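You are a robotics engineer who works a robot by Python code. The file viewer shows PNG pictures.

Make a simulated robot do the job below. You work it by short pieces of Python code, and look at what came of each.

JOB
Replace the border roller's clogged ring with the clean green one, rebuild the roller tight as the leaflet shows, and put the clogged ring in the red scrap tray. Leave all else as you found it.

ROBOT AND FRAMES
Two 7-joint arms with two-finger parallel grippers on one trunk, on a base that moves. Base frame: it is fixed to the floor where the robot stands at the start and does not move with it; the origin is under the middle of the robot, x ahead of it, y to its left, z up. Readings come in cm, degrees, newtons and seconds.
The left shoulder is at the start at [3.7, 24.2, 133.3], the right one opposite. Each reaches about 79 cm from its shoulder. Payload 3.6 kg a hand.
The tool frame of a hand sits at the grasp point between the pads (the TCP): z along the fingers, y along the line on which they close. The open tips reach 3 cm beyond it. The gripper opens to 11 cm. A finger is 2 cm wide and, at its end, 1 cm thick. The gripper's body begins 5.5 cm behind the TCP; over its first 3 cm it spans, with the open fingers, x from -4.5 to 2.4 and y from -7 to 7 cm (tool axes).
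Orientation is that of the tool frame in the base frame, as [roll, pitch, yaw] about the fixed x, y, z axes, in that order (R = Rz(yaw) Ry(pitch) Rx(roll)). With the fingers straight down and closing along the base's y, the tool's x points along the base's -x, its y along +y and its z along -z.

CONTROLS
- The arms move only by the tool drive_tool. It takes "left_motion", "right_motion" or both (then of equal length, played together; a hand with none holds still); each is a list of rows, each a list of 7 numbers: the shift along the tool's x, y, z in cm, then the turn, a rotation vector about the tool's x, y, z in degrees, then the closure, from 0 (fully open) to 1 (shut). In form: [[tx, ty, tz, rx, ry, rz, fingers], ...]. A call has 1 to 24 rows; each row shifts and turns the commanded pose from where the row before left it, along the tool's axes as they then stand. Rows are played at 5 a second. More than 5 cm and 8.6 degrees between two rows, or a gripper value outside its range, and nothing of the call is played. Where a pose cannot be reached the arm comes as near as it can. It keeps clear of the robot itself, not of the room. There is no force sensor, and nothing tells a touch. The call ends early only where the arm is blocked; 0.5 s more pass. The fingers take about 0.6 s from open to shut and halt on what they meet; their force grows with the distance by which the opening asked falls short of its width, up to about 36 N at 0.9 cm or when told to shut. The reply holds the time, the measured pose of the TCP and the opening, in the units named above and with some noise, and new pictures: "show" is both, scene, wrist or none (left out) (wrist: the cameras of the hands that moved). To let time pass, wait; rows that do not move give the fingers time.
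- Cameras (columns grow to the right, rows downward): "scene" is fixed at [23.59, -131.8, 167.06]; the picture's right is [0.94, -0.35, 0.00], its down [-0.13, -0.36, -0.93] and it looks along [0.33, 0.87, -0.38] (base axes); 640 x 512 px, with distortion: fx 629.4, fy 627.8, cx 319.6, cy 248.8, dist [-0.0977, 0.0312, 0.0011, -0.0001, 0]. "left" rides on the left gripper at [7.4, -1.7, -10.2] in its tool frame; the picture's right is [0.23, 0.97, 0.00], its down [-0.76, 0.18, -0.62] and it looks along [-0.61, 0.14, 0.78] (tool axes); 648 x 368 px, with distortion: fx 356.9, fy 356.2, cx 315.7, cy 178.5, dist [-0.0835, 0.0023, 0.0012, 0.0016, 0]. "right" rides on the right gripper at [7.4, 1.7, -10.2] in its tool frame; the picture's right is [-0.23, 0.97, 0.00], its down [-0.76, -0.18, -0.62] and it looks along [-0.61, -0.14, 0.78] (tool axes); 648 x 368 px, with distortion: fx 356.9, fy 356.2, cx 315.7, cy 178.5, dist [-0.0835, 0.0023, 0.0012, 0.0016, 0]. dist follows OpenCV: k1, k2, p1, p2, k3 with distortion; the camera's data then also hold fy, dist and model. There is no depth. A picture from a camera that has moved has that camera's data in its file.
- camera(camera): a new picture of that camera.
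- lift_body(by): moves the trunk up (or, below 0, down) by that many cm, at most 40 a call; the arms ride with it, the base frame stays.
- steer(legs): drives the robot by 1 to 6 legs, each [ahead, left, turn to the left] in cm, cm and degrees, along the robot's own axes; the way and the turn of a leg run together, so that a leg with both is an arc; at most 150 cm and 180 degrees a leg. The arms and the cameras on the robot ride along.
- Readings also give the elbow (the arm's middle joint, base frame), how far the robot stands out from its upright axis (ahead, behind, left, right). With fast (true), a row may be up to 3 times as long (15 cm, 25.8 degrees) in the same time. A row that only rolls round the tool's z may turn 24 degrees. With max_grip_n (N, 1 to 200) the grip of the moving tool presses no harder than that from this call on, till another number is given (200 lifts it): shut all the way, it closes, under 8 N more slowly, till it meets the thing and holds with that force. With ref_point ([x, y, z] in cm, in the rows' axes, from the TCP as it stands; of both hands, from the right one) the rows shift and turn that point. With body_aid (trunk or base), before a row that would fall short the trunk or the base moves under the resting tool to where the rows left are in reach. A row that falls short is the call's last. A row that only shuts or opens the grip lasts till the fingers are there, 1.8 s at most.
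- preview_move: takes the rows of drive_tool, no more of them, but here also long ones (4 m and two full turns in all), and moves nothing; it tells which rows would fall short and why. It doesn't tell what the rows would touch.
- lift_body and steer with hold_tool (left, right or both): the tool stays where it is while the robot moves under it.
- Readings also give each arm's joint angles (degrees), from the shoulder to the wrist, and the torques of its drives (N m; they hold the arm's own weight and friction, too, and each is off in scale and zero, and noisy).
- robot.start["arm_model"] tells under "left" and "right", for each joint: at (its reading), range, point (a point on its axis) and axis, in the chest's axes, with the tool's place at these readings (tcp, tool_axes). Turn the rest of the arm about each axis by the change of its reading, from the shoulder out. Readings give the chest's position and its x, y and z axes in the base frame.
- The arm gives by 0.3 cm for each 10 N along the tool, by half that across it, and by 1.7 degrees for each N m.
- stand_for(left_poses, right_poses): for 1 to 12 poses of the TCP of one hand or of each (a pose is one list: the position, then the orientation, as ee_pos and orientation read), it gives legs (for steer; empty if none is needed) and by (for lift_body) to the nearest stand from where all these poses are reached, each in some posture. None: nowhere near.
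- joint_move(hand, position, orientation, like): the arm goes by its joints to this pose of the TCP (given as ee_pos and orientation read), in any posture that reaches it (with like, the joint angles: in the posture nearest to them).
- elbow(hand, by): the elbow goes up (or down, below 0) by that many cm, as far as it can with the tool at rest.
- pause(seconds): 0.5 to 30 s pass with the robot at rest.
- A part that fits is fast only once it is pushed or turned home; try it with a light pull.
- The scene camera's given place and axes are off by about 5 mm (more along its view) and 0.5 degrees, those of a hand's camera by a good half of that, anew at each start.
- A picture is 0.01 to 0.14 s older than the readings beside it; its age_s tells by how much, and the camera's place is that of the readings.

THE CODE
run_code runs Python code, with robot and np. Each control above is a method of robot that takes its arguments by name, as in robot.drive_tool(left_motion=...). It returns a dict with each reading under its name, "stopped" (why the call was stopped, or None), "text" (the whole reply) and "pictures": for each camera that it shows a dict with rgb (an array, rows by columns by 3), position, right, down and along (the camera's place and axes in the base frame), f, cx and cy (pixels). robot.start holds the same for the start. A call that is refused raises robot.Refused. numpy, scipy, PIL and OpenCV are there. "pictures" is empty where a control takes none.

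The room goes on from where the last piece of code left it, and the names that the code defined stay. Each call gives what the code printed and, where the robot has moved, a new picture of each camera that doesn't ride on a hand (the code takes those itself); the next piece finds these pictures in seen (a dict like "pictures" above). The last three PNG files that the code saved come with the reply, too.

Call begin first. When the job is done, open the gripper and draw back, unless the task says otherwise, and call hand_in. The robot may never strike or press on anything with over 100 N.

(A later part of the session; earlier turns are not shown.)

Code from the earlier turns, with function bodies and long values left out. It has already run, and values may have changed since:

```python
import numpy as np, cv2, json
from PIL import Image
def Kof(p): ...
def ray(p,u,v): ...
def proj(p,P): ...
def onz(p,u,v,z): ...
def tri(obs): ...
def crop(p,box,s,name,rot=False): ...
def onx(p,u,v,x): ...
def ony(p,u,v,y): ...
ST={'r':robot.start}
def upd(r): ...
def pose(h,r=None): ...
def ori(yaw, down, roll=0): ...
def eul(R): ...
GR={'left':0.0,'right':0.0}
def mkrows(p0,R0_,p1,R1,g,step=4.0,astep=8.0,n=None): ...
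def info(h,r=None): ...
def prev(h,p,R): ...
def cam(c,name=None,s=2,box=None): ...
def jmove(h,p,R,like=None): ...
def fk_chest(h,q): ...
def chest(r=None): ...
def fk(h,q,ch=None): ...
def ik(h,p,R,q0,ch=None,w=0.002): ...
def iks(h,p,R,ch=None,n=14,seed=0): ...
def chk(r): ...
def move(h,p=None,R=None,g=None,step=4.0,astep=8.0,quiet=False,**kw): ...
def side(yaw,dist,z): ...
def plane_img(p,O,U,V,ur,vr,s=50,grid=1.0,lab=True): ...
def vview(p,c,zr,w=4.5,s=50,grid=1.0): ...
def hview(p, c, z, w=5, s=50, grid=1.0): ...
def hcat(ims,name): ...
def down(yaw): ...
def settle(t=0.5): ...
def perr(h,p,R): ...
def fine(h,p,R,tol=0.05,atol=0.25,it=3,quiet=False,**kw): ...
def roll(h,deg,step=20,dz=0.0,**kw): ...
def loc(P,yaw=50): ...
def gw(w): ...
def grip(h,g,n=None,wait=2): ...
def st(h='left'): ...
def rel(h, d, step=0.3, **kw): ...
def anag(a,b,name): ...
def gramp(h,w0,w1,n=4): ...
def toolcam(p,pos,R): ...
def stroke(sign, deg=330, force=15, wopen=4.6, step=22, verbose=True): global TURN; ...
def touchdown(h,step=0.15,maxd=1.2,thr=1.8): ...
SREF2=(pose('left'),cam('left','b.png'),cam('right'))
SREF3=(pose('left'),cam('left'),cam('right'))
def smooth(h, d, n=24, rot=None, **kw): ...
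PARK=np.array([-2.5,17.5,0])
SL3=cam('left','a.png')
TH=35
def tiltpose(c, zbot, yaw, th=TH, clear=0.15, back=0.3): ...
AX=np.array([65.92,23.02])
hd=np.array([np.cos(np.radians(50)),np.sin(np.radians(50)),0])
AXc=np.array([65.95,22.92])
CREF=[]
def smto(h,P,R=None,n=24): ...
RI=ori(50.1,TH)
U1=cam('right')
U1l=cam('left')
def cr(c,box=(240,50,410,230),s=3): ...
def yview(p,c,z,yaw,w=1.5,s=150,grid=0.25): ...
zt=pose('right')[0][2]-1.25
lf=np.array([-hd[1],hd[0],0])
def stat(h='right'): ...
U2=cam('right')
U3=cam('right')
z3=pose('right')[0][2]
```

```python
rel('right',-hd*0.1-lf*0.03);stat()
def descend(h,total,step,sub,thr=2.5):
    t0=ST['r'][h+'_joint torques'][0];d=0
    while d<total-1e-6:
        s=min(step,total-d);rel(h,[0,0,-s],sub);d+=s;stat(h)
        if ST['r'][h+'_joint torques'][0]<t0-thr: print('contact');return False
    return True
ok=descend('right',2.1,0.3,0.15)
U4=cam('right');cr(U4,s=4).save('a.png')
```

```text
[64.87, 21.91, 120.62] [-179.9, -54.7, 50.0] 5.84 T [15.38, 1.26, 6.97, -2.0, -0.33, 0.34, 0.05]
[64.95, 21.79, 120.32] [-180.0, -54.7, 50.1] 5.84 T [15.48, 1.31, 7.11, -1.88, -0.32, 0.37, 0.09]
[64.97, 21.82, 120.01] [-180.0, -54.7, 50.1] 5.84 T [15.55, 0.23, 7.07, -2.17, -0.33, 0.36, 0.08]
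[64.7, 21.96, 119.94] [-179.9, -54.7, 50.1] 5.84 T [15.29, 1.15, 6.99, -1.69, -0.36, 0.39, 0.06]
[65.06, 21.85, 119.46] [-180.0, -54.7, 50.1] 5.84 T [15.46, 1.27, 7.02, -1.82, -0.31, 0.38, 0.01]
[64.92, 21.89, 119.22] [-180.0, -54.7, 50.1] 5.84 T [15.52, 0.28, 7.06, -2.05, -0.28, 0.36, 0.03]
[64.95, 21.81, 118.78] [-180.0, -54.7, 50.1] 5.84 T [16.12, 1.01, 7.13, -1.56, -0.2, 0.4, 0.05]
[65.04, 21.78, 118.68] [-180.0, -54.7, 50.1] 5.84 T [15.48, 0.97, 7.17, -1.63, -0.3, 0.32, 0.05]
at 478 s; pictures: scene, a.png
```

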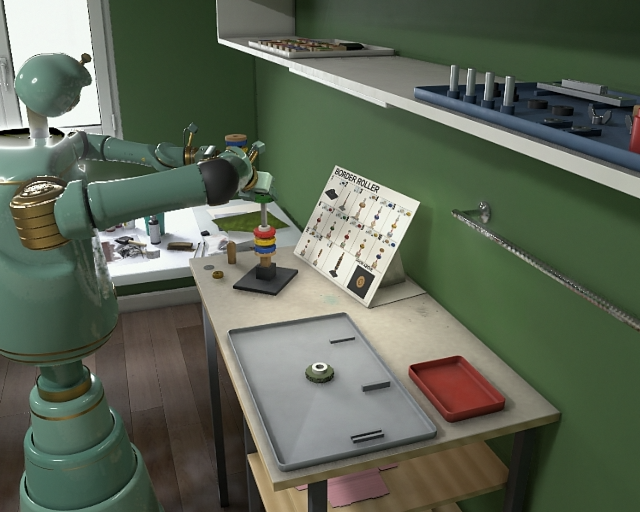

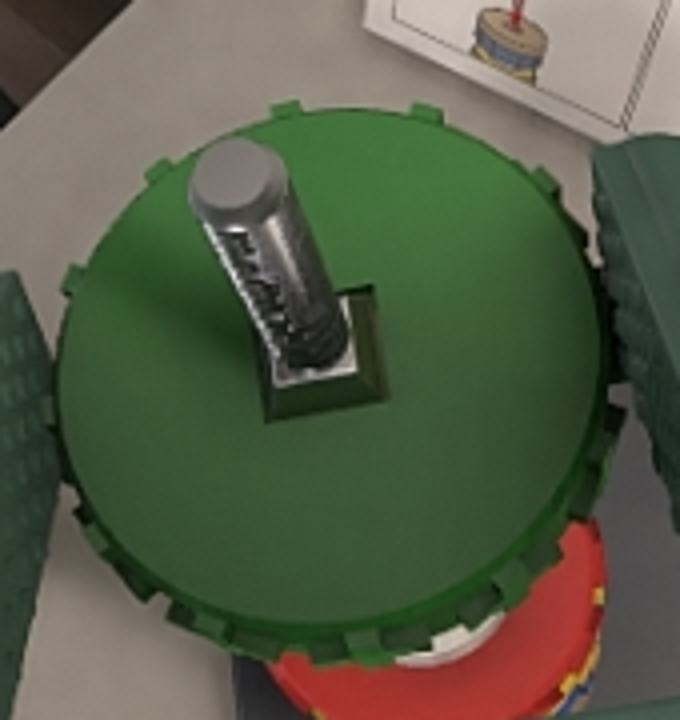

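```python
ok=descend('right',7.0,1.0,0.3,thr=3.0)
if ok: touchdown('right',thr=1.5,maxd=0.9)
stat();U5=cam('right','a.png')
```

```text
[65.0, 21.88, 117.66] [-179.9, -54.7, 50.1] 5.84 T [15.29, 0.98, 7.08, -1.5, -0.3, 0.33, 0.03]
[64.85, 21.93, 116.75] [-180.0, -54.7, 50.1] 5.84 T [15.64, 0.75, 7.33, -1.55, -0.29, 0.28, 0.07]
[64.94, 21.88, 115.76] [-179.9, -54.7, 50.1] 5.84 T [15.59, -0.08, 7.04, -1.45, -0.37, 0.23, 0.08]
[64.99, 21.75, 114.82] [-180.0, -54.7, 50.1] 5.84 T [15.18, 0.64, 7.15, -1.02, -0.35, 0.25, 0.07]
[64.98, 21.88, 113.67] [-179.9, -54.7, 50.1] 5.84 T [15.77, -0.89, 7.2, -1.37, -0.34, 0.23, 0.12]
[65.0, 21.81, 112.62] [-180.0, -54.7, 50.1] 5.84 T [15.47, 0.23, 7.34, -0.82, -0.34, 0.28, 0.08]
[64.96, 21.86, 111.75] [-179.9, -54.7, 50.0] 5.84 T [15.83, -1.04, 7.17, -1.01, -0.33, 0.22, 0.1]
  z 111.71 dT -0.32
  z 111.48 dT -0.33
  z 111.25 dT -0.38
  z 111.15 dT -0.43
  z 111.13 dT -1.95
[64.87, 21.91, 111.13] [-179.8, -54.7, 50.1] 5.84 T [13.91, 0.32, 5.63, -0.48, -0.06, 0.03, 0.08]
at 490 s; pictures: scene, a.png
```

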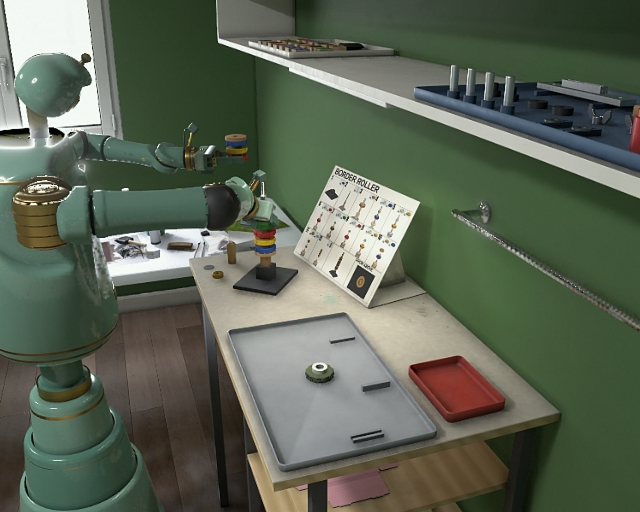

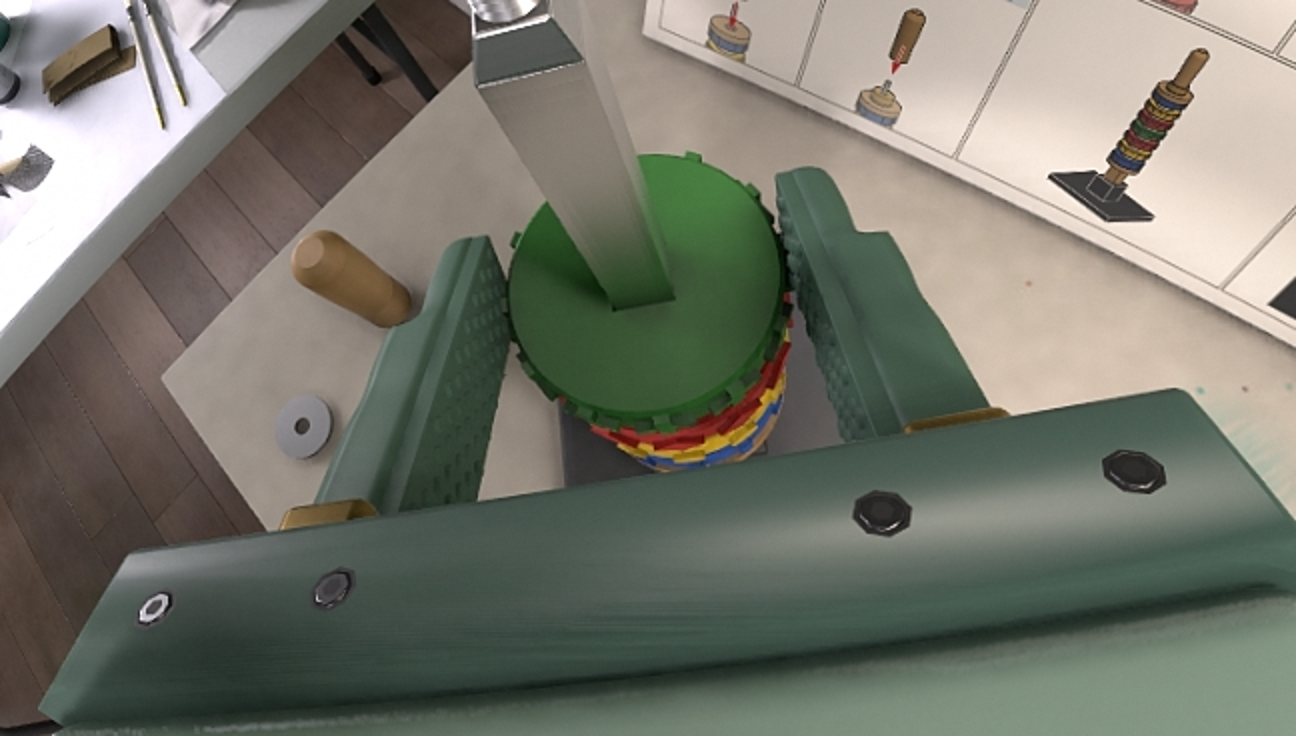

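```python
rel('right',[0,0,0.15])
gramp('right',5.8,6.8,4);gramp('right',7.5,8.5,2)
rel('right',-hd*8+np.array([0,0,1.0]),1.2);U6=cam('right')
GR['right']=gw(5.5)
smto('right',[60,-3,112],ori(25,TH),n=12)
PSP,RSP=tiltpose((63,-26.95),93.75,-3,clear=0.12,back=0.15)
smto('right',PSP+[0,0,3],RSP,n=16)
fine('right',PSP+[0,0,2],RSP,it=1)
U7=cam('right','b.png')
hcat([hview(U7,(63,-26.95),94.65,2.2,130,0.5),hview(U7,(63,-26.95),93.75,3.5,82,0.5)],'a.png')
```

```text
[64.84, 21.93, 111.16] [-179.6, -54.6, 49.5] 6.74 J7 -116.3 T [15.5, -0.82, 6.9, -0.65, -0.25, 0.21, 0.06]
[64.83, 21.88, 111.16] [179.7, -54.6, 50.1] 8.47 J7 -116.0 T [15.94, -0.17, 6.77, -0.43, -0.24, 0.31, 0.03]
right pos [59.93, -2.98, 111.64] ori [-179.4, -55.2, 25.0] w 5.49 J [87.7, 46.8, -99.5, 124.3, 42.7, -64.0, -87.3] elb [37.3, -37.07, 127.65] t 497.0 stop None
right pos [61.06, -26.97, 99.74] ori [179.9, -54.7, -3.2] w 5.49 J [70.5, 67.5, -101.4, 111.8, 16.8, -54.1, -71.3] elb [27.28, -43.78, 124.36] t 500.7 stop None
right at [ 61.17 -26.82  98.42] err [ 0.1  -0.04 -0.01] [ 0.18  0.19 -0.15] J [68.6, 66.2, -101.3, 109.7, 13.5, -53.0, -69.7] w 5.49
at 503 s; pictures: scene, b.png, a.png
```

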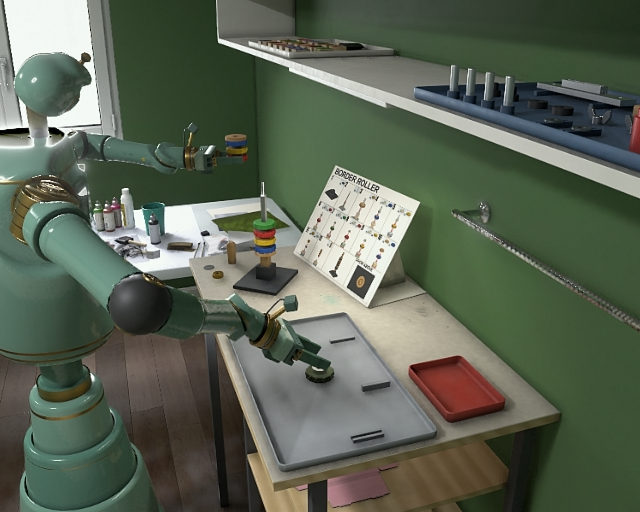

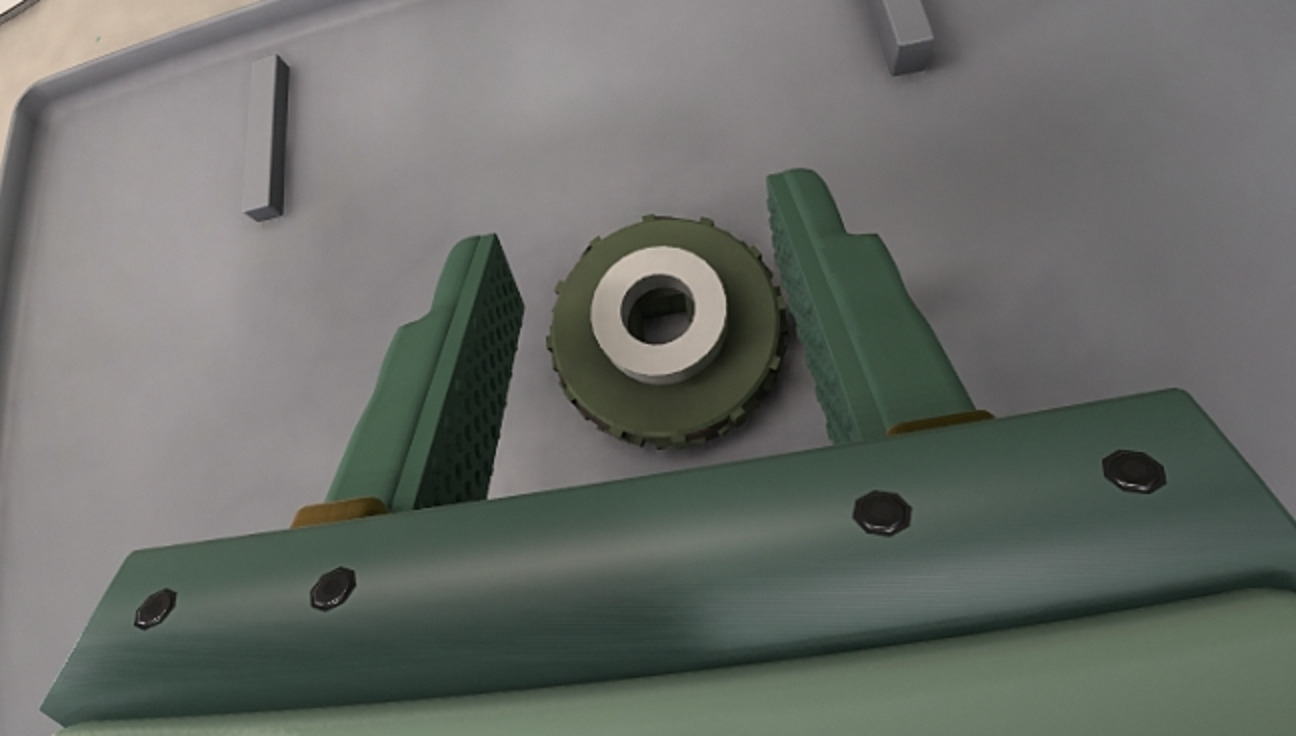

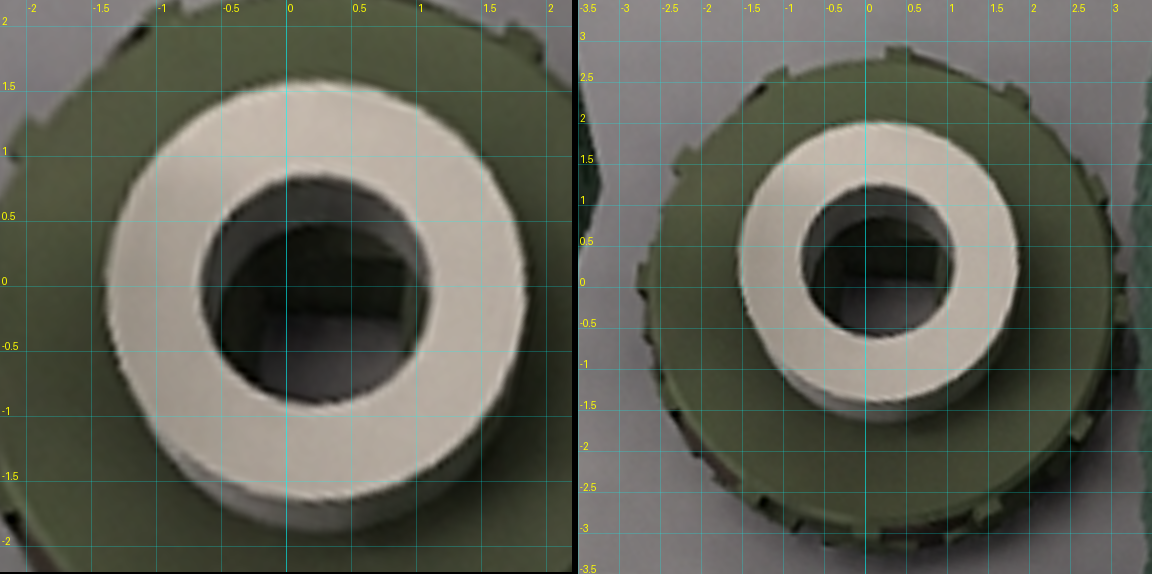

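```python
PSP,RSP=tiltpose((62.97,-26.98),93.75,-3,clear=0.12,back=0.15)
GR['right']=gw(4.6)
move('right',PSP+[0,0,0.5],RSP,step=0.6)
fine('right',PSP,RSP,it=1);stat()
grip('right',gw(3.8));grip('right',1.0,n=20);stat()
SPP=pose('right');U8=cam('right')
rel('right',[0,0,3],0.4);stat()
U9=cam('right')
hcat([cr(U8,s=4),cr(U9,s=4)],'a.png')
```

```text
right pos [61.32, -26.93, 96.84] ori [179.9, -54.6, -2.7] w 4.57 J [66.8, 64.9, -101.4, 107.4, 11.5, -51.8, -68.5] elb [27.87, -43.53, 122.81] t 503.6 stop None
right at [ 61.19 -26.92  96.38] err [0.05 0.03 0.03] [-0.2   0.41  0.27] J [65.6, 64.5, -100.9, 107.0, 9.8, -52.3, -66.6] w 4.57
[61.19, -26.92, 96.38] [-179.6, -55.4, -3.6] 4.57 T [10.11, 3.99, 5.71, 1.49, -0.47, -0.28, 0.05]
right pos [61.24, -26.91, 96.33] ori [-179.6, -55.4, -3.6] w 3.78 J [65.6, 64.3, -100.9, 106.8, 9.8, -52.2, -66.6] elb [28.1, -42.85, 122.62] t 505.9 stop None
right pos [61.17, -26.95, 96.38] ori [-179.6, -55.4, -3.6] w 3.09 J [65.6, 64.5, -100.9, 106.9, 9.8, -52.2, -66.7] elb [27.93, -43.15, 122.58] t 506.9 stop None
[61.17, -26.95, 96.38] [-179.6, -55.4, -3.6] 3.09 T [9.68, 3.3, 5.35, 1.24, -0.34, -0.19, 0.05]
[61.23, -26.89, 99.41] [-179.6, -55.3, -3.6] 3.09 T [10.05, 4.0, 6.05, 1.52, -0.42, -0.32, 0.01]
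at 509 s; pictures: scene, a.png
```

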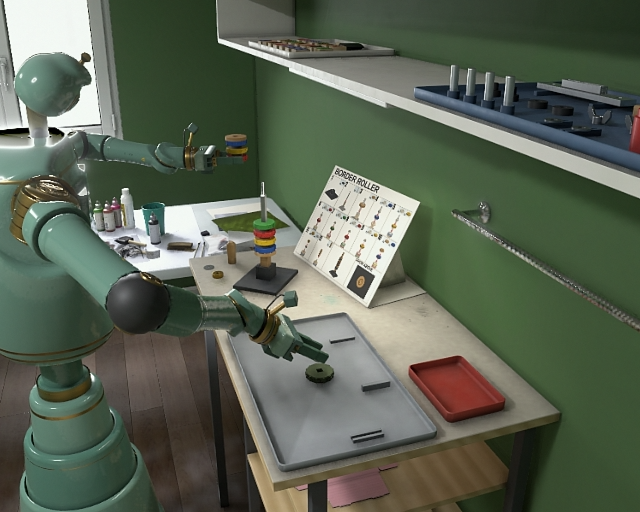

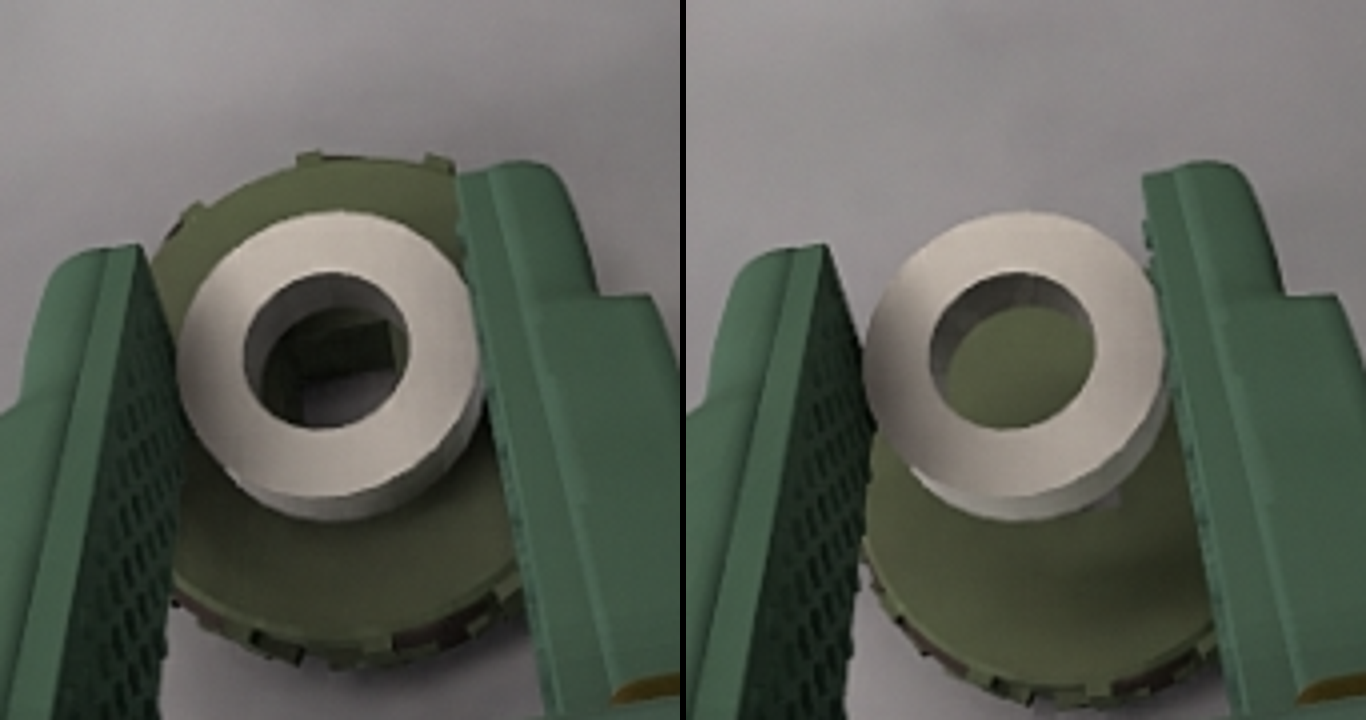

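```python
RI2=ori(50,34.6)
smto('right',[61,-14,112],ori(8,34.6),n=12)
smto('right',[62,0,126.5],ori(30,34.6),n=16)
smto('right',[64.82,21.65,126.0],RI2,n=20)
fine('right',[64.82,21.65,124.5],RI2,it=1,step=0.5)
X1=cam('right');zt=pose('right')[0][2]-1.73
hcat([yview(X1,AXc,zt,50),yview(X1,AXc,121.15,50),cr(X1,s=2.5)],'a.png')
```

```text
right pos [61.05, -13.86, 112.0] ori [179.6, -55.4, 8.3] w 3.09 J [84.2, 59.0, -96.1, 126.1, 42.7, -71.6, -80.9] elb [32.22, -41.19, 127.59] t 511.8 stop None
right pos [61.89, -0.23, 126.52] ori [-179.6, -55.3, 29.6] w 3.09 J [101.8, 42.6, -88.9, 118.2, 72.6, -66.9, -103.2] elb [38.53, -35.14, 135.32] t 515.4 stop None
right pos [64.74, 21.57, 126.09] ori [179.9, -55.4, 50.2] w 3.09 J [98.5, 7.8, -87.3, 84.0, 78.5, -53.2, -128.1] elb [45.3, -17.46, 134.52] t 519.6 stop None
right at [ 64.8   21.64 124.49] err [0.02 0.01 0.01] [-0.04 -0.04  0.22] J [96.9, 8.0, -88.0, 84.6, 75.5, -52.6, -126.4] w 3.09
at 522 s; pictures: scene, a.png
```

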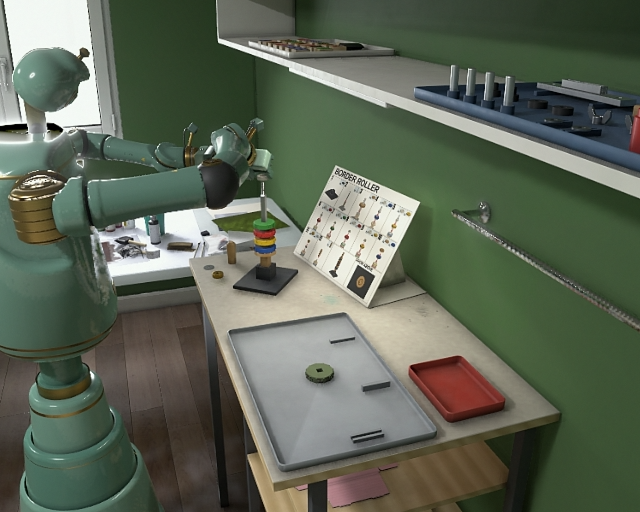

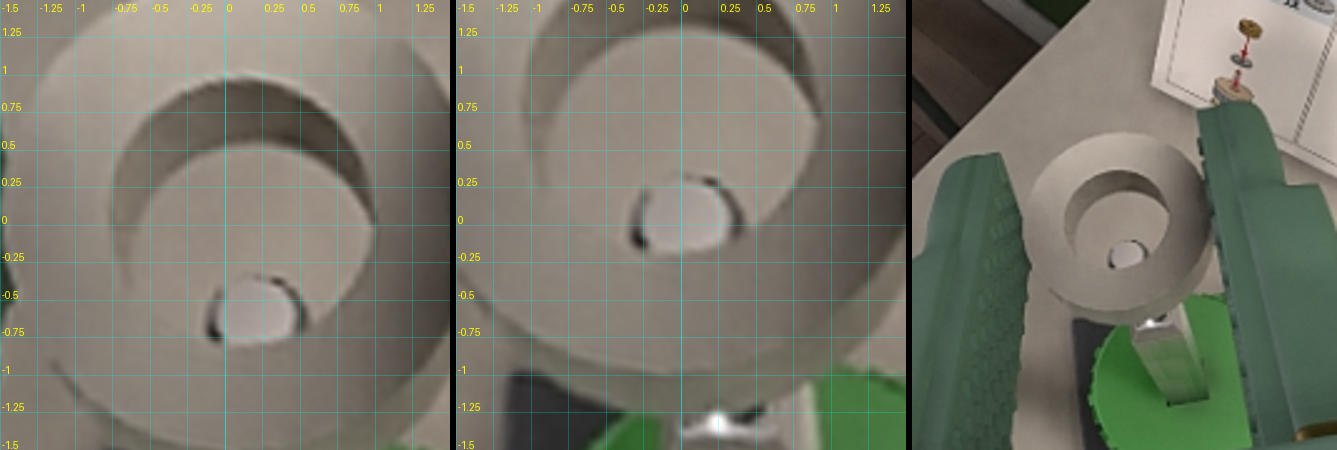

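```python
rel('right',-hd*0.08+lf*0.08)
rel('right',[0,0,-3.7],0.25);stat();X2=cam('right')
ok=descend('right',2.0,0.4,0.2,thr=2.0)
X3=cam('right')
if ok: ok=descend('right',5.7,1.0,0.3,thr=2.0)
if ok: touchdown('right',thr=1.3,maxd=0.9)
X4=cam('right')
hcat([cr(c,s=2.6) for c in (X2,X3,X4)],'a.png')
```

```text
[64.86, 21.47, 120.83] [-179.8, -55.4, 49.6] 3.09 T [15.49, 0.25, 6.98, -0.16, -0.36, 0.37, 0.1]
[64.83, 21.67, 120.42] [-179.9, -55.4, 49.7] 3.09 T [15.26, -0.57, 7.19, -0.18, -0.37, 0.33, 0.11]
[64.88, 21.6, 120.06] [-179.9, -55.4, 49.6] 3.09 T [15.33, -0.72, 7.25, -0.31, -0.36, 0.31, 0.11]
[64.75, 21.51, 119.52] [-179.8, -55.4, 49.6] 3.09 T [15.44, -0.05, 7.05, -0.24, -0.34, 0.39, 0.04]
[64.71, 21.67, 119.09] [-179.9, -55.4, 49.7] 3.09 T [15.3, 0.11, 7.16, -0.03, -0.32, 0.41, 0.06]
[64.67, 21.53, 118.62] [-179.9, -55.4, 49.7] 3.09 T [15.32, -0.09, 7.19, 0.03, -0.31, 0.41, 0.05]
[64.67, 21.63, 117.93] [-179.9, -55.4, 49.6] 3.09 T [15.44, -0.32, 7.14, 0.16, -0.3, 0.3, 0.08]
[64.78, 21.44, 116.75] [-180.0, -55.5, 49.7] 3.09 T [15.07, -0.26, 7.05, -0.21, -0.33, 0.35, 0.06]
[64.69, 21.55, 115.88] [180.0, -55.4, 49.7] 3.09 T [15.28, -0.44, 7.21, 0.27, -0.33, 0.32, 0.07]
[64.8, 21.62, 114.81] [-179.9, -55.4, 49.6] 3.09 T [15.27, -1.0, 7.28, 0.34, -0.37, 0.36, 0.1]
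[64.67, 21.52, 113.78] [180.0, -55.4, 49.7] 3.09 T [15.16, -0.55, 6.97, 0.38, -0.35, 0.39, 0.03]
[64.85, 21.59, 113.03] [-179.9, -55.4, 49.6] 3.09 T [15.42, -1.41, 7.0, 0.59, -0.36, 0.21, 0.09]
  z 112.83 dT -0.31
  z 112.94 dT -0.59
  z 112.72 dT -0.34
  z 112.54 dT -1.66
at 540 s; pictures: scene, a.png
```

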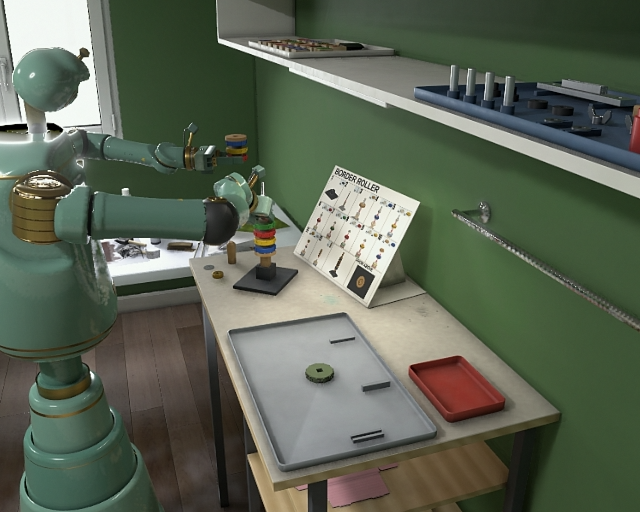

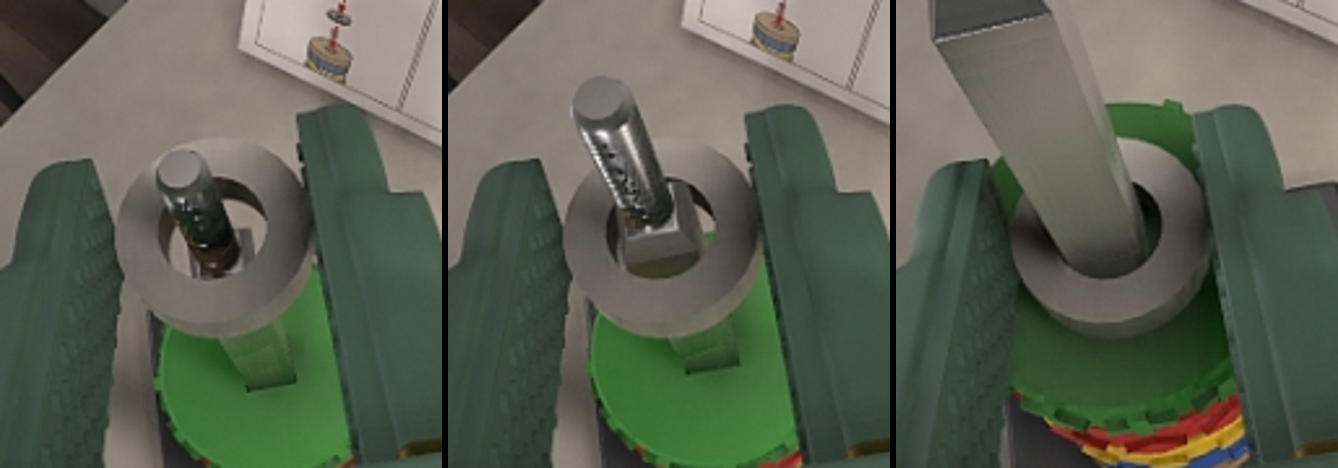

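```python
rel('right',[0,0,0.15])
gramp('right',3.1,4.2,4)
rel('right',[0,0,0.8],0.4);gramp('right',6,9,2)
rel('right',-hd*9,1.5)
smto('right',[60.22,9.04,116.6],ori(68,-19),n=20)
fine('right',[60.22,9.04,116.6],ori(68,-19),it=1)
Y1=cam('right','b.png');Y2=cam('left');anag(SL3,Y2,'c.png')
hcat([vview(c,AX,(105,125),4,45,1) for c in (SREF3[2],Y1)],'a.png')
info('left')
```

```text
[64.7, 21.51, 112.75] [-179.9, -55.4, 49.6] 4.2 J7 -123.5 T [14.99, -1.53, 6.92, 0.38, -0.35, 0.31, 0.07]
[64.71, 21.48, 113.46] [-179.8, -55.3, 49.5] 9.01 J7 -123.5 T [15.62, -1.49, 6.97, 0.61, -0.33, 0.34, 0.08]
right pos [60.26, 8.92, 116.75] ori [0.0, -71.0, -112.0] w 9.01 J [44.8, 29.3, -59.8, 94.4, -1.7, 25.1, -138.6] elb [33.91, -29.2, 110.71] t 549.7 stop None
right at [ 60.08   9.11 116.43] err [ 0.14 -0.07  0.17] [ 0.09 -0.04  0.1 ] J [44.5, 29.0, -59.7, 94.4, -1.8, 25.0, -138.8] w 9.01
view dir 71.1 U [ 0.95 -0.32  0.  ] cam [ 57.12  -2.64 120.23]
view dir 71.2 U [ 0.95 -0.32  0.  ] cam [ 57.12  -2.8  120.23]
left pos [62.51, 41.11, 123.88] ori [83.9, -89.7, 76.1] w 5.83 J [44.4, 81.6, -51.2, 121.0, -21.2, -21.2, -67.6] elb [20.28, 62.53, 126.7] t 551.2 stop None
at 551 s; pictures: scene, b.png, c.png, a.png
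```

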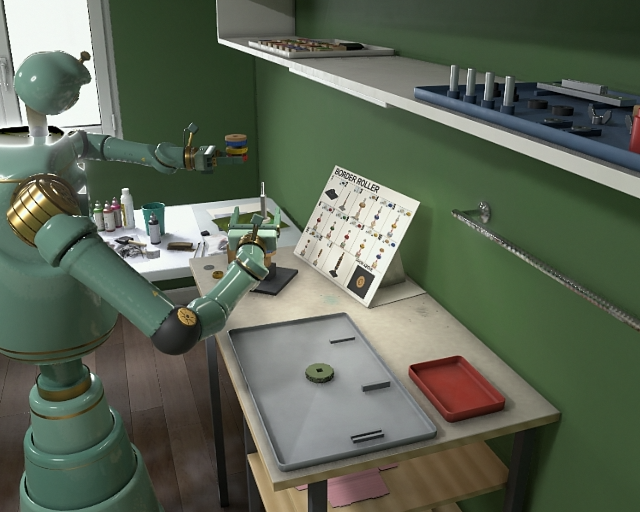

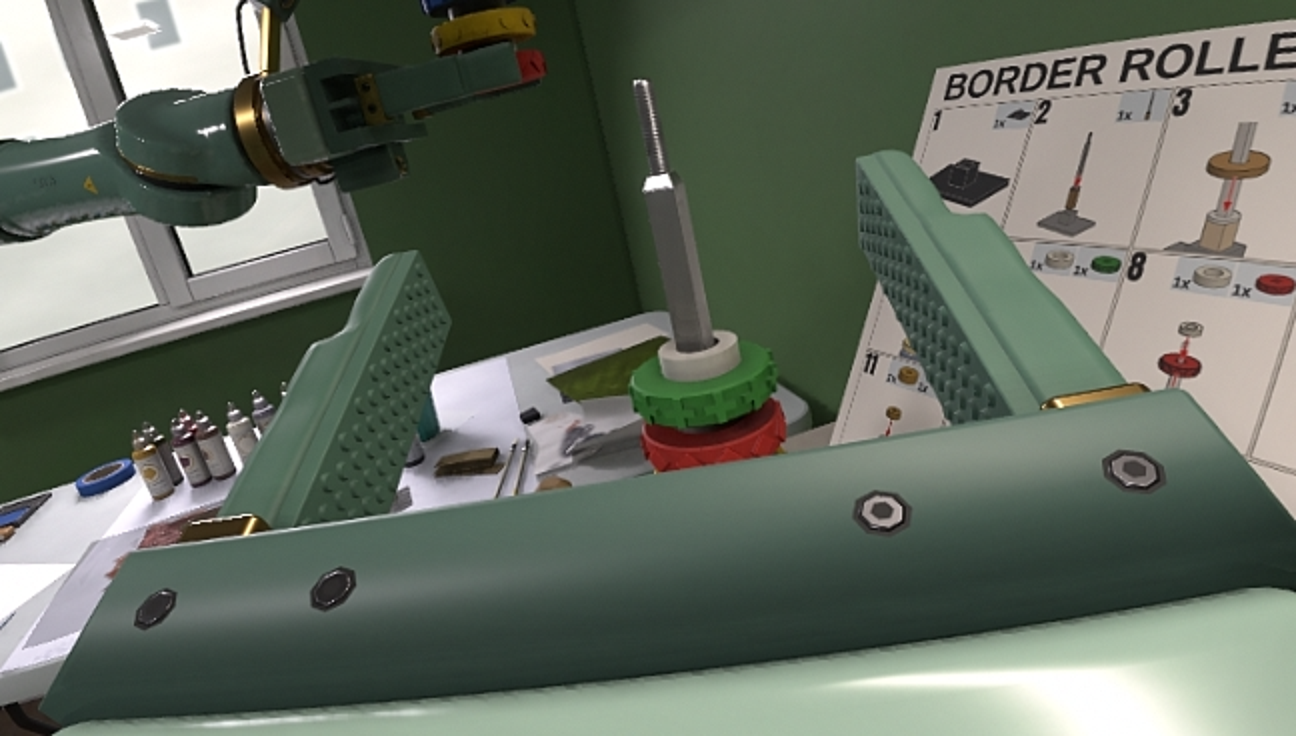

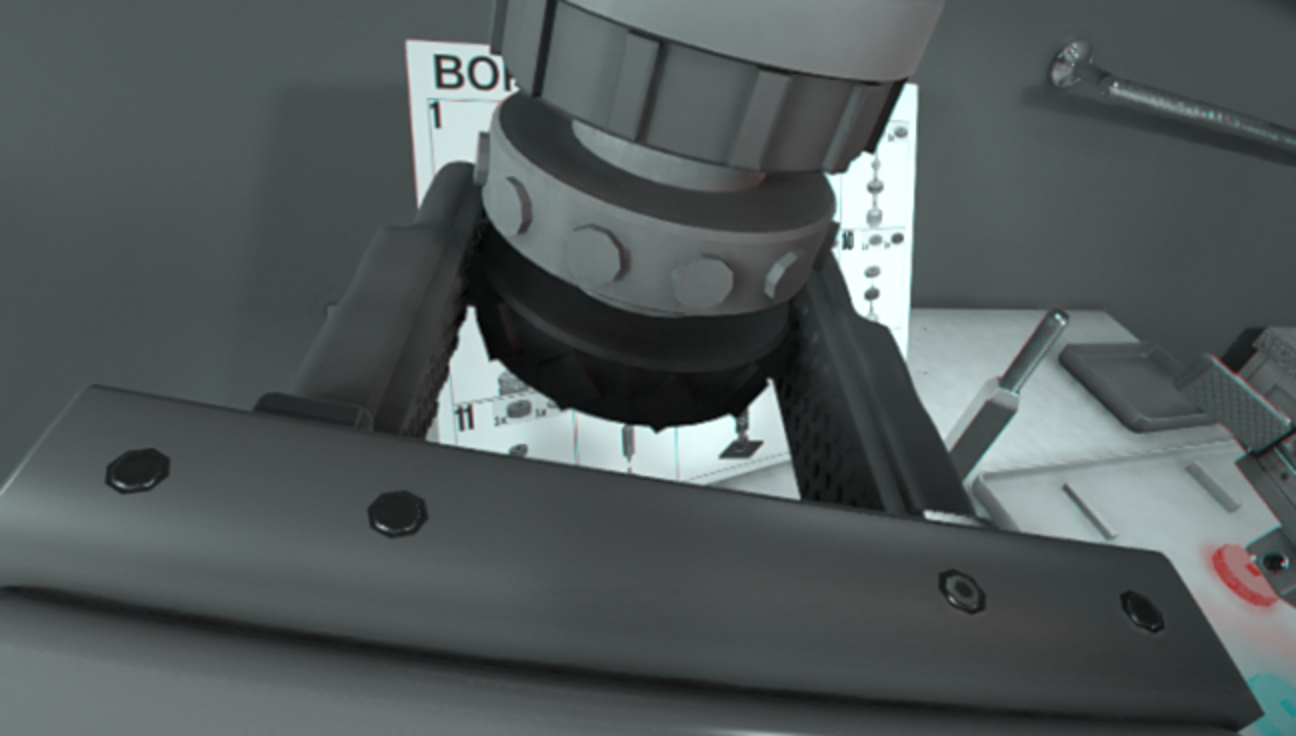

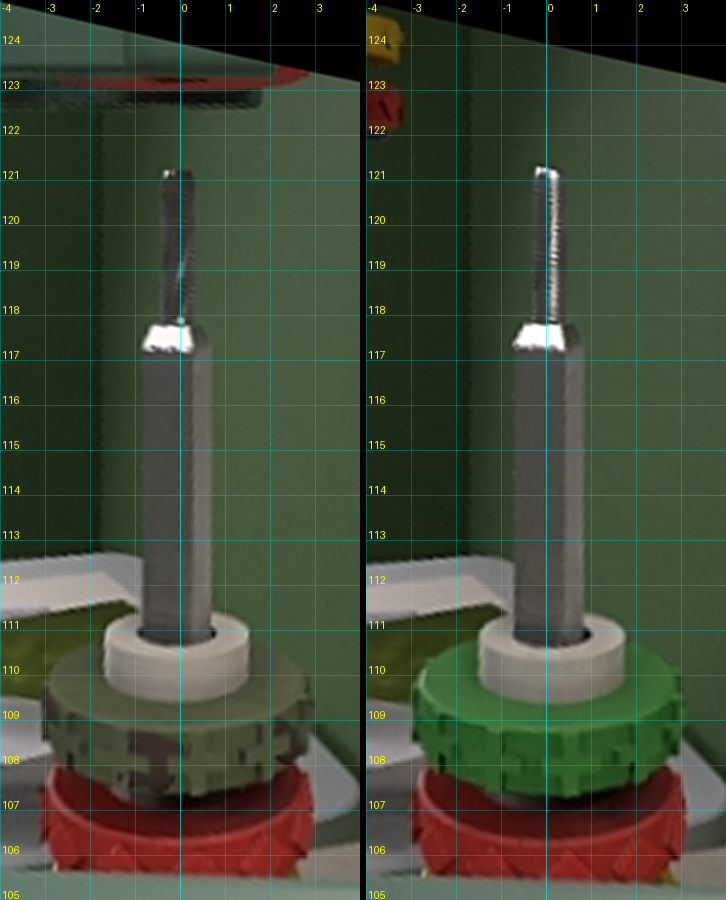

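```python
smooth('left',-PARK);info('left')
rel('left',[0,0,-1.3],0.2);settle();stat('left');print(SREF2[0][0])
Z1=cam('left');Z2=cam('right')
hcat([vview(c,AX,(116,124),4,75,0.5) for c in (SREF2[2],Z2)],'a.png')
hcat([cr(c,(240,170,380,250),4.8) for c in (SREF2[1],Z1)],'b.png')
```

```text
left pos [64.96, 23.61, 123.77] ori [85.6, -89.8, 74.2] w 5.83 J [59.1, 51.4, -63.7, 123.4, 5.4, -54.2, -88.9] elb [32.78, 54.7, 119.79] t 556.3 stop None
[64.99, 23.4, 122.5] [86.4, -89.8, 73.3] 5.83 T [13.77, 2.34, 8.11, 1.2, -0.88, -0.05, 0.03]
[ 64.99  23.41 122.47]
view dir 71.1 U [ 0.95 -0.32  0.  ] cam [ 57.13  -2.65 120.22]
view dir 71.2 U [ 0.95 -0.32  0.  ] cam [ 57.13  -2.82 120.22]
at 559 s; pictures: scene, a.png, b.png
```

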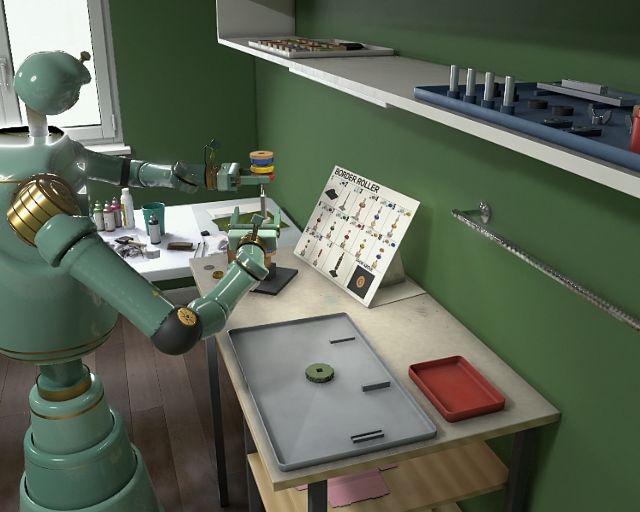

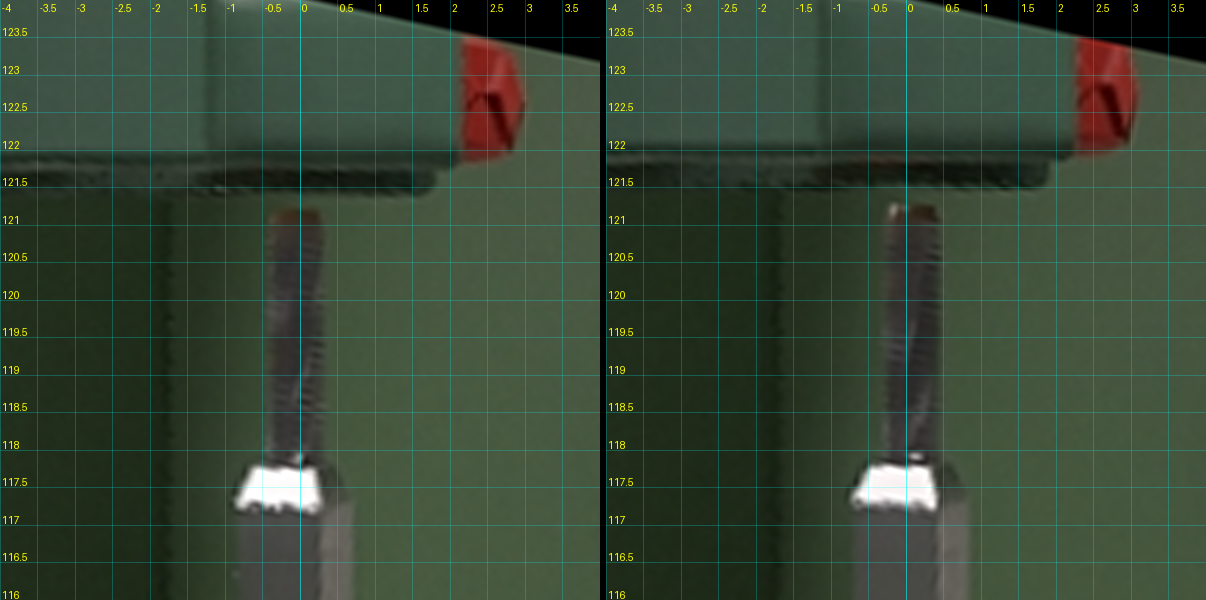

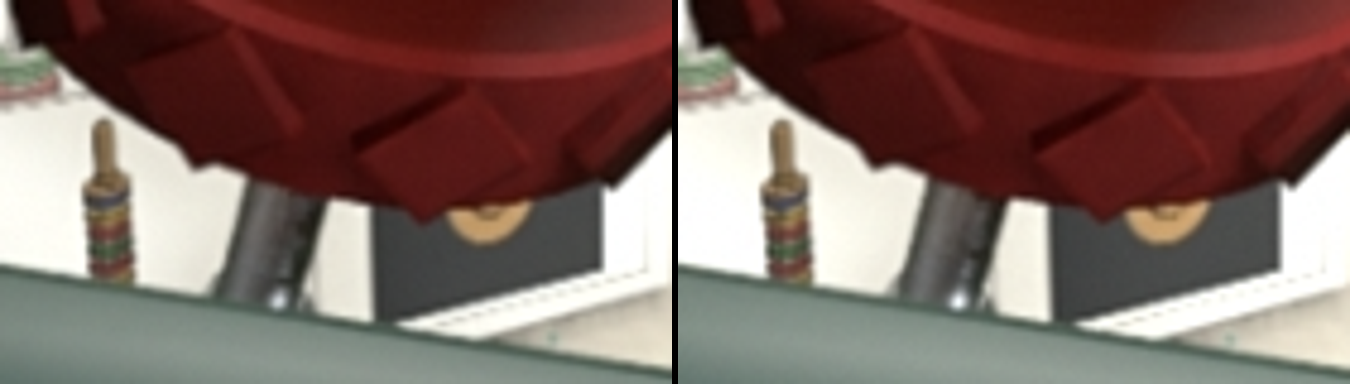

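```python
def edges(c):
    g=cv2.GaussianBlur(c['rgb'].astype('f4'),(0,0),1.0)[0:170,255:410]
    g=g/(g.sum(2,keepdims=True)+30)
    return g
def shift(c,ref):
    a=edges(c);b=edges(ref);t=b[10:110,25:130]
    m=cv2.matchTemplate(a,t,cv2.TM_SQDIFF);_,_,mn,_=cv2.minMaxLoc(m);return mn[0]-25,mn[1]-10
def lower_stack(total,step=0.5):
    t0=ST['r']['left_joint torques'][0];d=0
    while d<total-1e-6:
        s=min(step,total-d);rel('left',[0,0,-s],0.17);d+=s
        c=cam('left');sh=shift(c,Z1);r=ST['r']
        print(r['left_ee_pos'],r['left_joint torques'][0],r['left_joint torques'][4],sh)
        if r['left_joint torques'][0]<t0-2.8 or max(abs(sh[0]),abs(sh[1]))>4: print('halt');return False
    return True
ok=lower_stack(5.5)
Z3=cam('left','b.png');Z4=cam('right')
vview(Z4,AX,(107,125),4,50,1).save('a.png')
```

```text
[65.04, 23.52, 121.95] 13.26 -0.88 (0, 0)
[65.07, 23.42, 121.47] 13.04 -0.98 (0, 0)
[65.06, 23.44, 120.99] 13.15 -0.97 (0, 0)
[64.95, 23.42, 120.37] 13.11 -0.97 (0, 0)
[65.08, 23.46, 119.91] 12.99 -0.97 (0, 0)
[65.07, 23.5, 119.43] 13.12 -0.96 (0, 0)
[64.9, 23.38, 118.92] 13.1 -0.88 (0, 0)
[64.97, 23.47, 118.42] 13.12 -0.82 (0, 0)
[64.97, 23.41, 117.92] 12.46 -0.83 (0, 0)
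[64.95, 23.48, 117.48] 13.69 -0.95 (0, 0)
[64.96, 23.53, 116.99] 12.8 -0.8 (0, 0)
view dir 71.2 U [ 0.95 -0.32  0.  ] cam [ 57.13  -2.82 120.23]
at 569 s; pictures: scene, b.png, a.png
```

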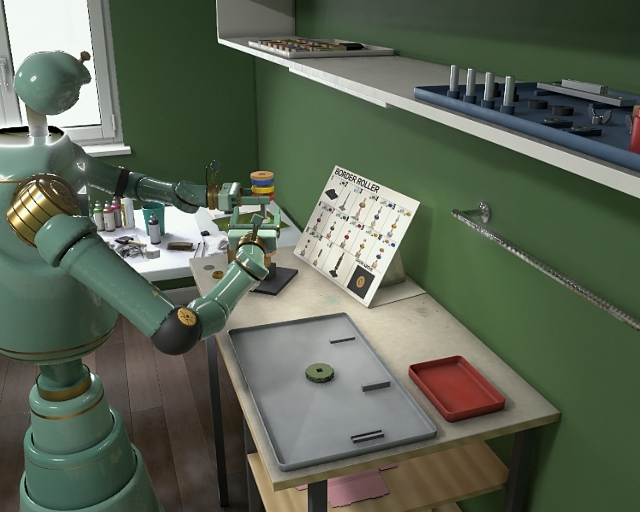

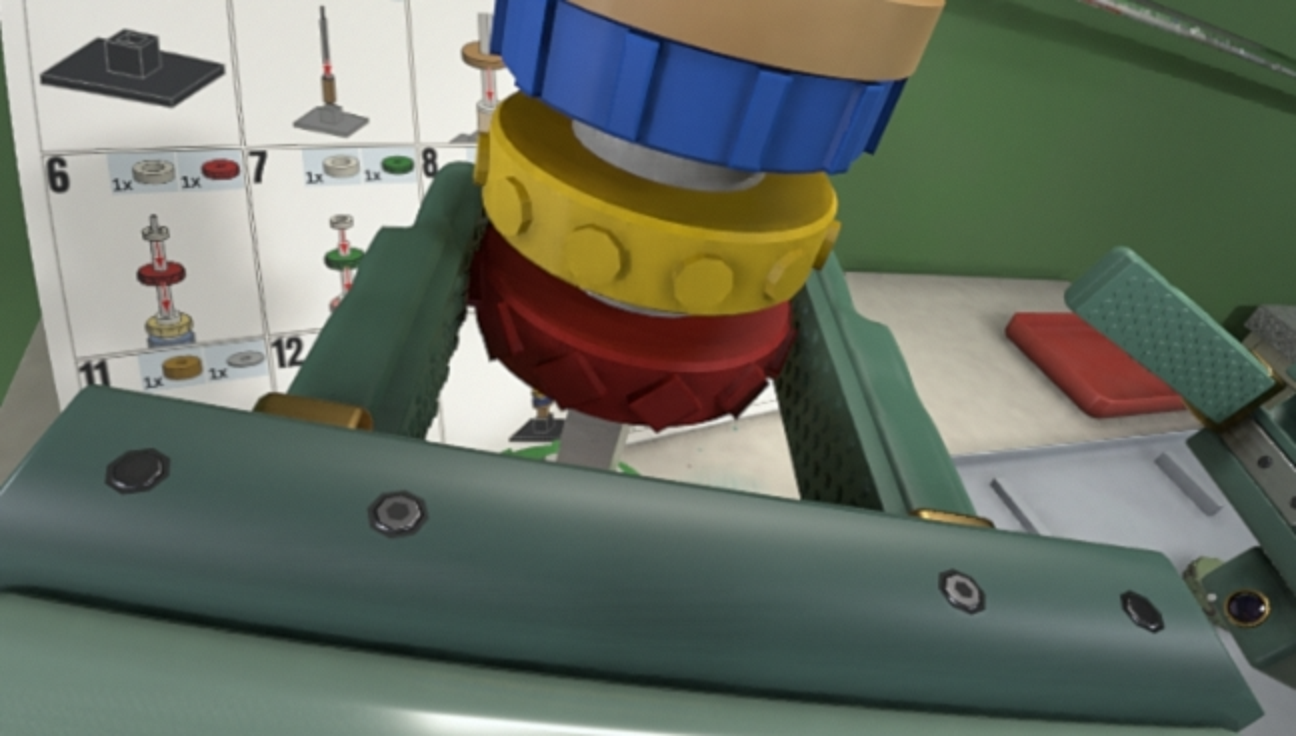

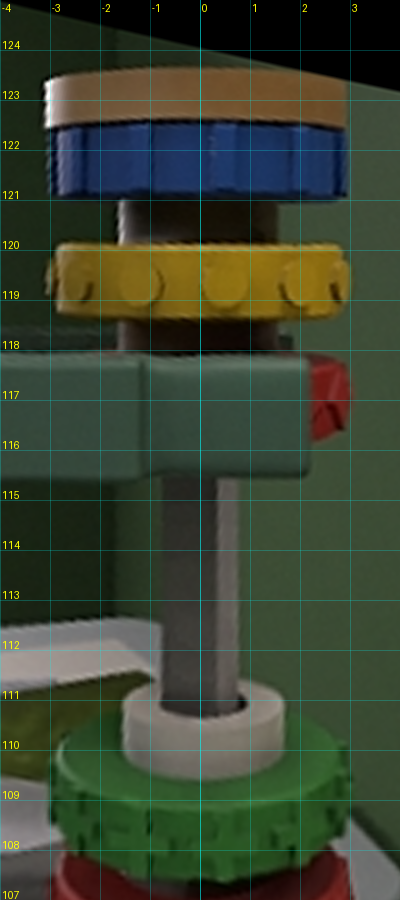

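```python
ok=lower_stack(5.1)
if ok: touchdown('left',thr=1.5,maxd=0.8)
stat('left')
Z5=cam('left','b.png');Z6=cam('right')
vview(Z6,AX,(106,123),4,55,1).save('a.png')
```

```text
[64.91, 23.42, 116.29] 13.67 -0.78 (0, 0)
[64.99, 23.45, 115.98] 12.68 -0.82 (0, 0)
[64.89, 23.42, 115.42] 12.82 -0.88 (1, 0)
[64.85, 23.41, 114.95] 12.94 -0.68 (1, 0)
[65.07, 23.42, 114.41] 12.37 -0.87 (1, 0)
[64.97, 23.37, 113.94] 12.6 -0.86 (2, 0)
[65.01, 23.52, 113.32] 12.61 -0.85 (2, 0)
[64.98, 23.42, 112.81] 12.58 -0.84 (2, 0)
[64.93, 23.44, 112.34] 12.62 -0.85 (2, 0)
[65.03, 23.39, 111.79] 12.57 -0.8 (2, 0)
[64.87, 23.32, 111.73] 12.41 -0.78 (2, 0)
  z 111.51 dT -0.03
  z 111.41 dT -0.23
  z 111.41 dT -2.58
[64.98, 23.34, 111.41] [35.7, -89.8, 124.3] 5.83 T [10.01, 3.78, 5.82, 1.47, -0.22, 0.05, 0.1]
view dir 71.2 U [ 0.95 -0.32  0.  ] cam [ 57.11  -2.83 120.24]
at 582 s; pictures: scene, b.png, a.png
```

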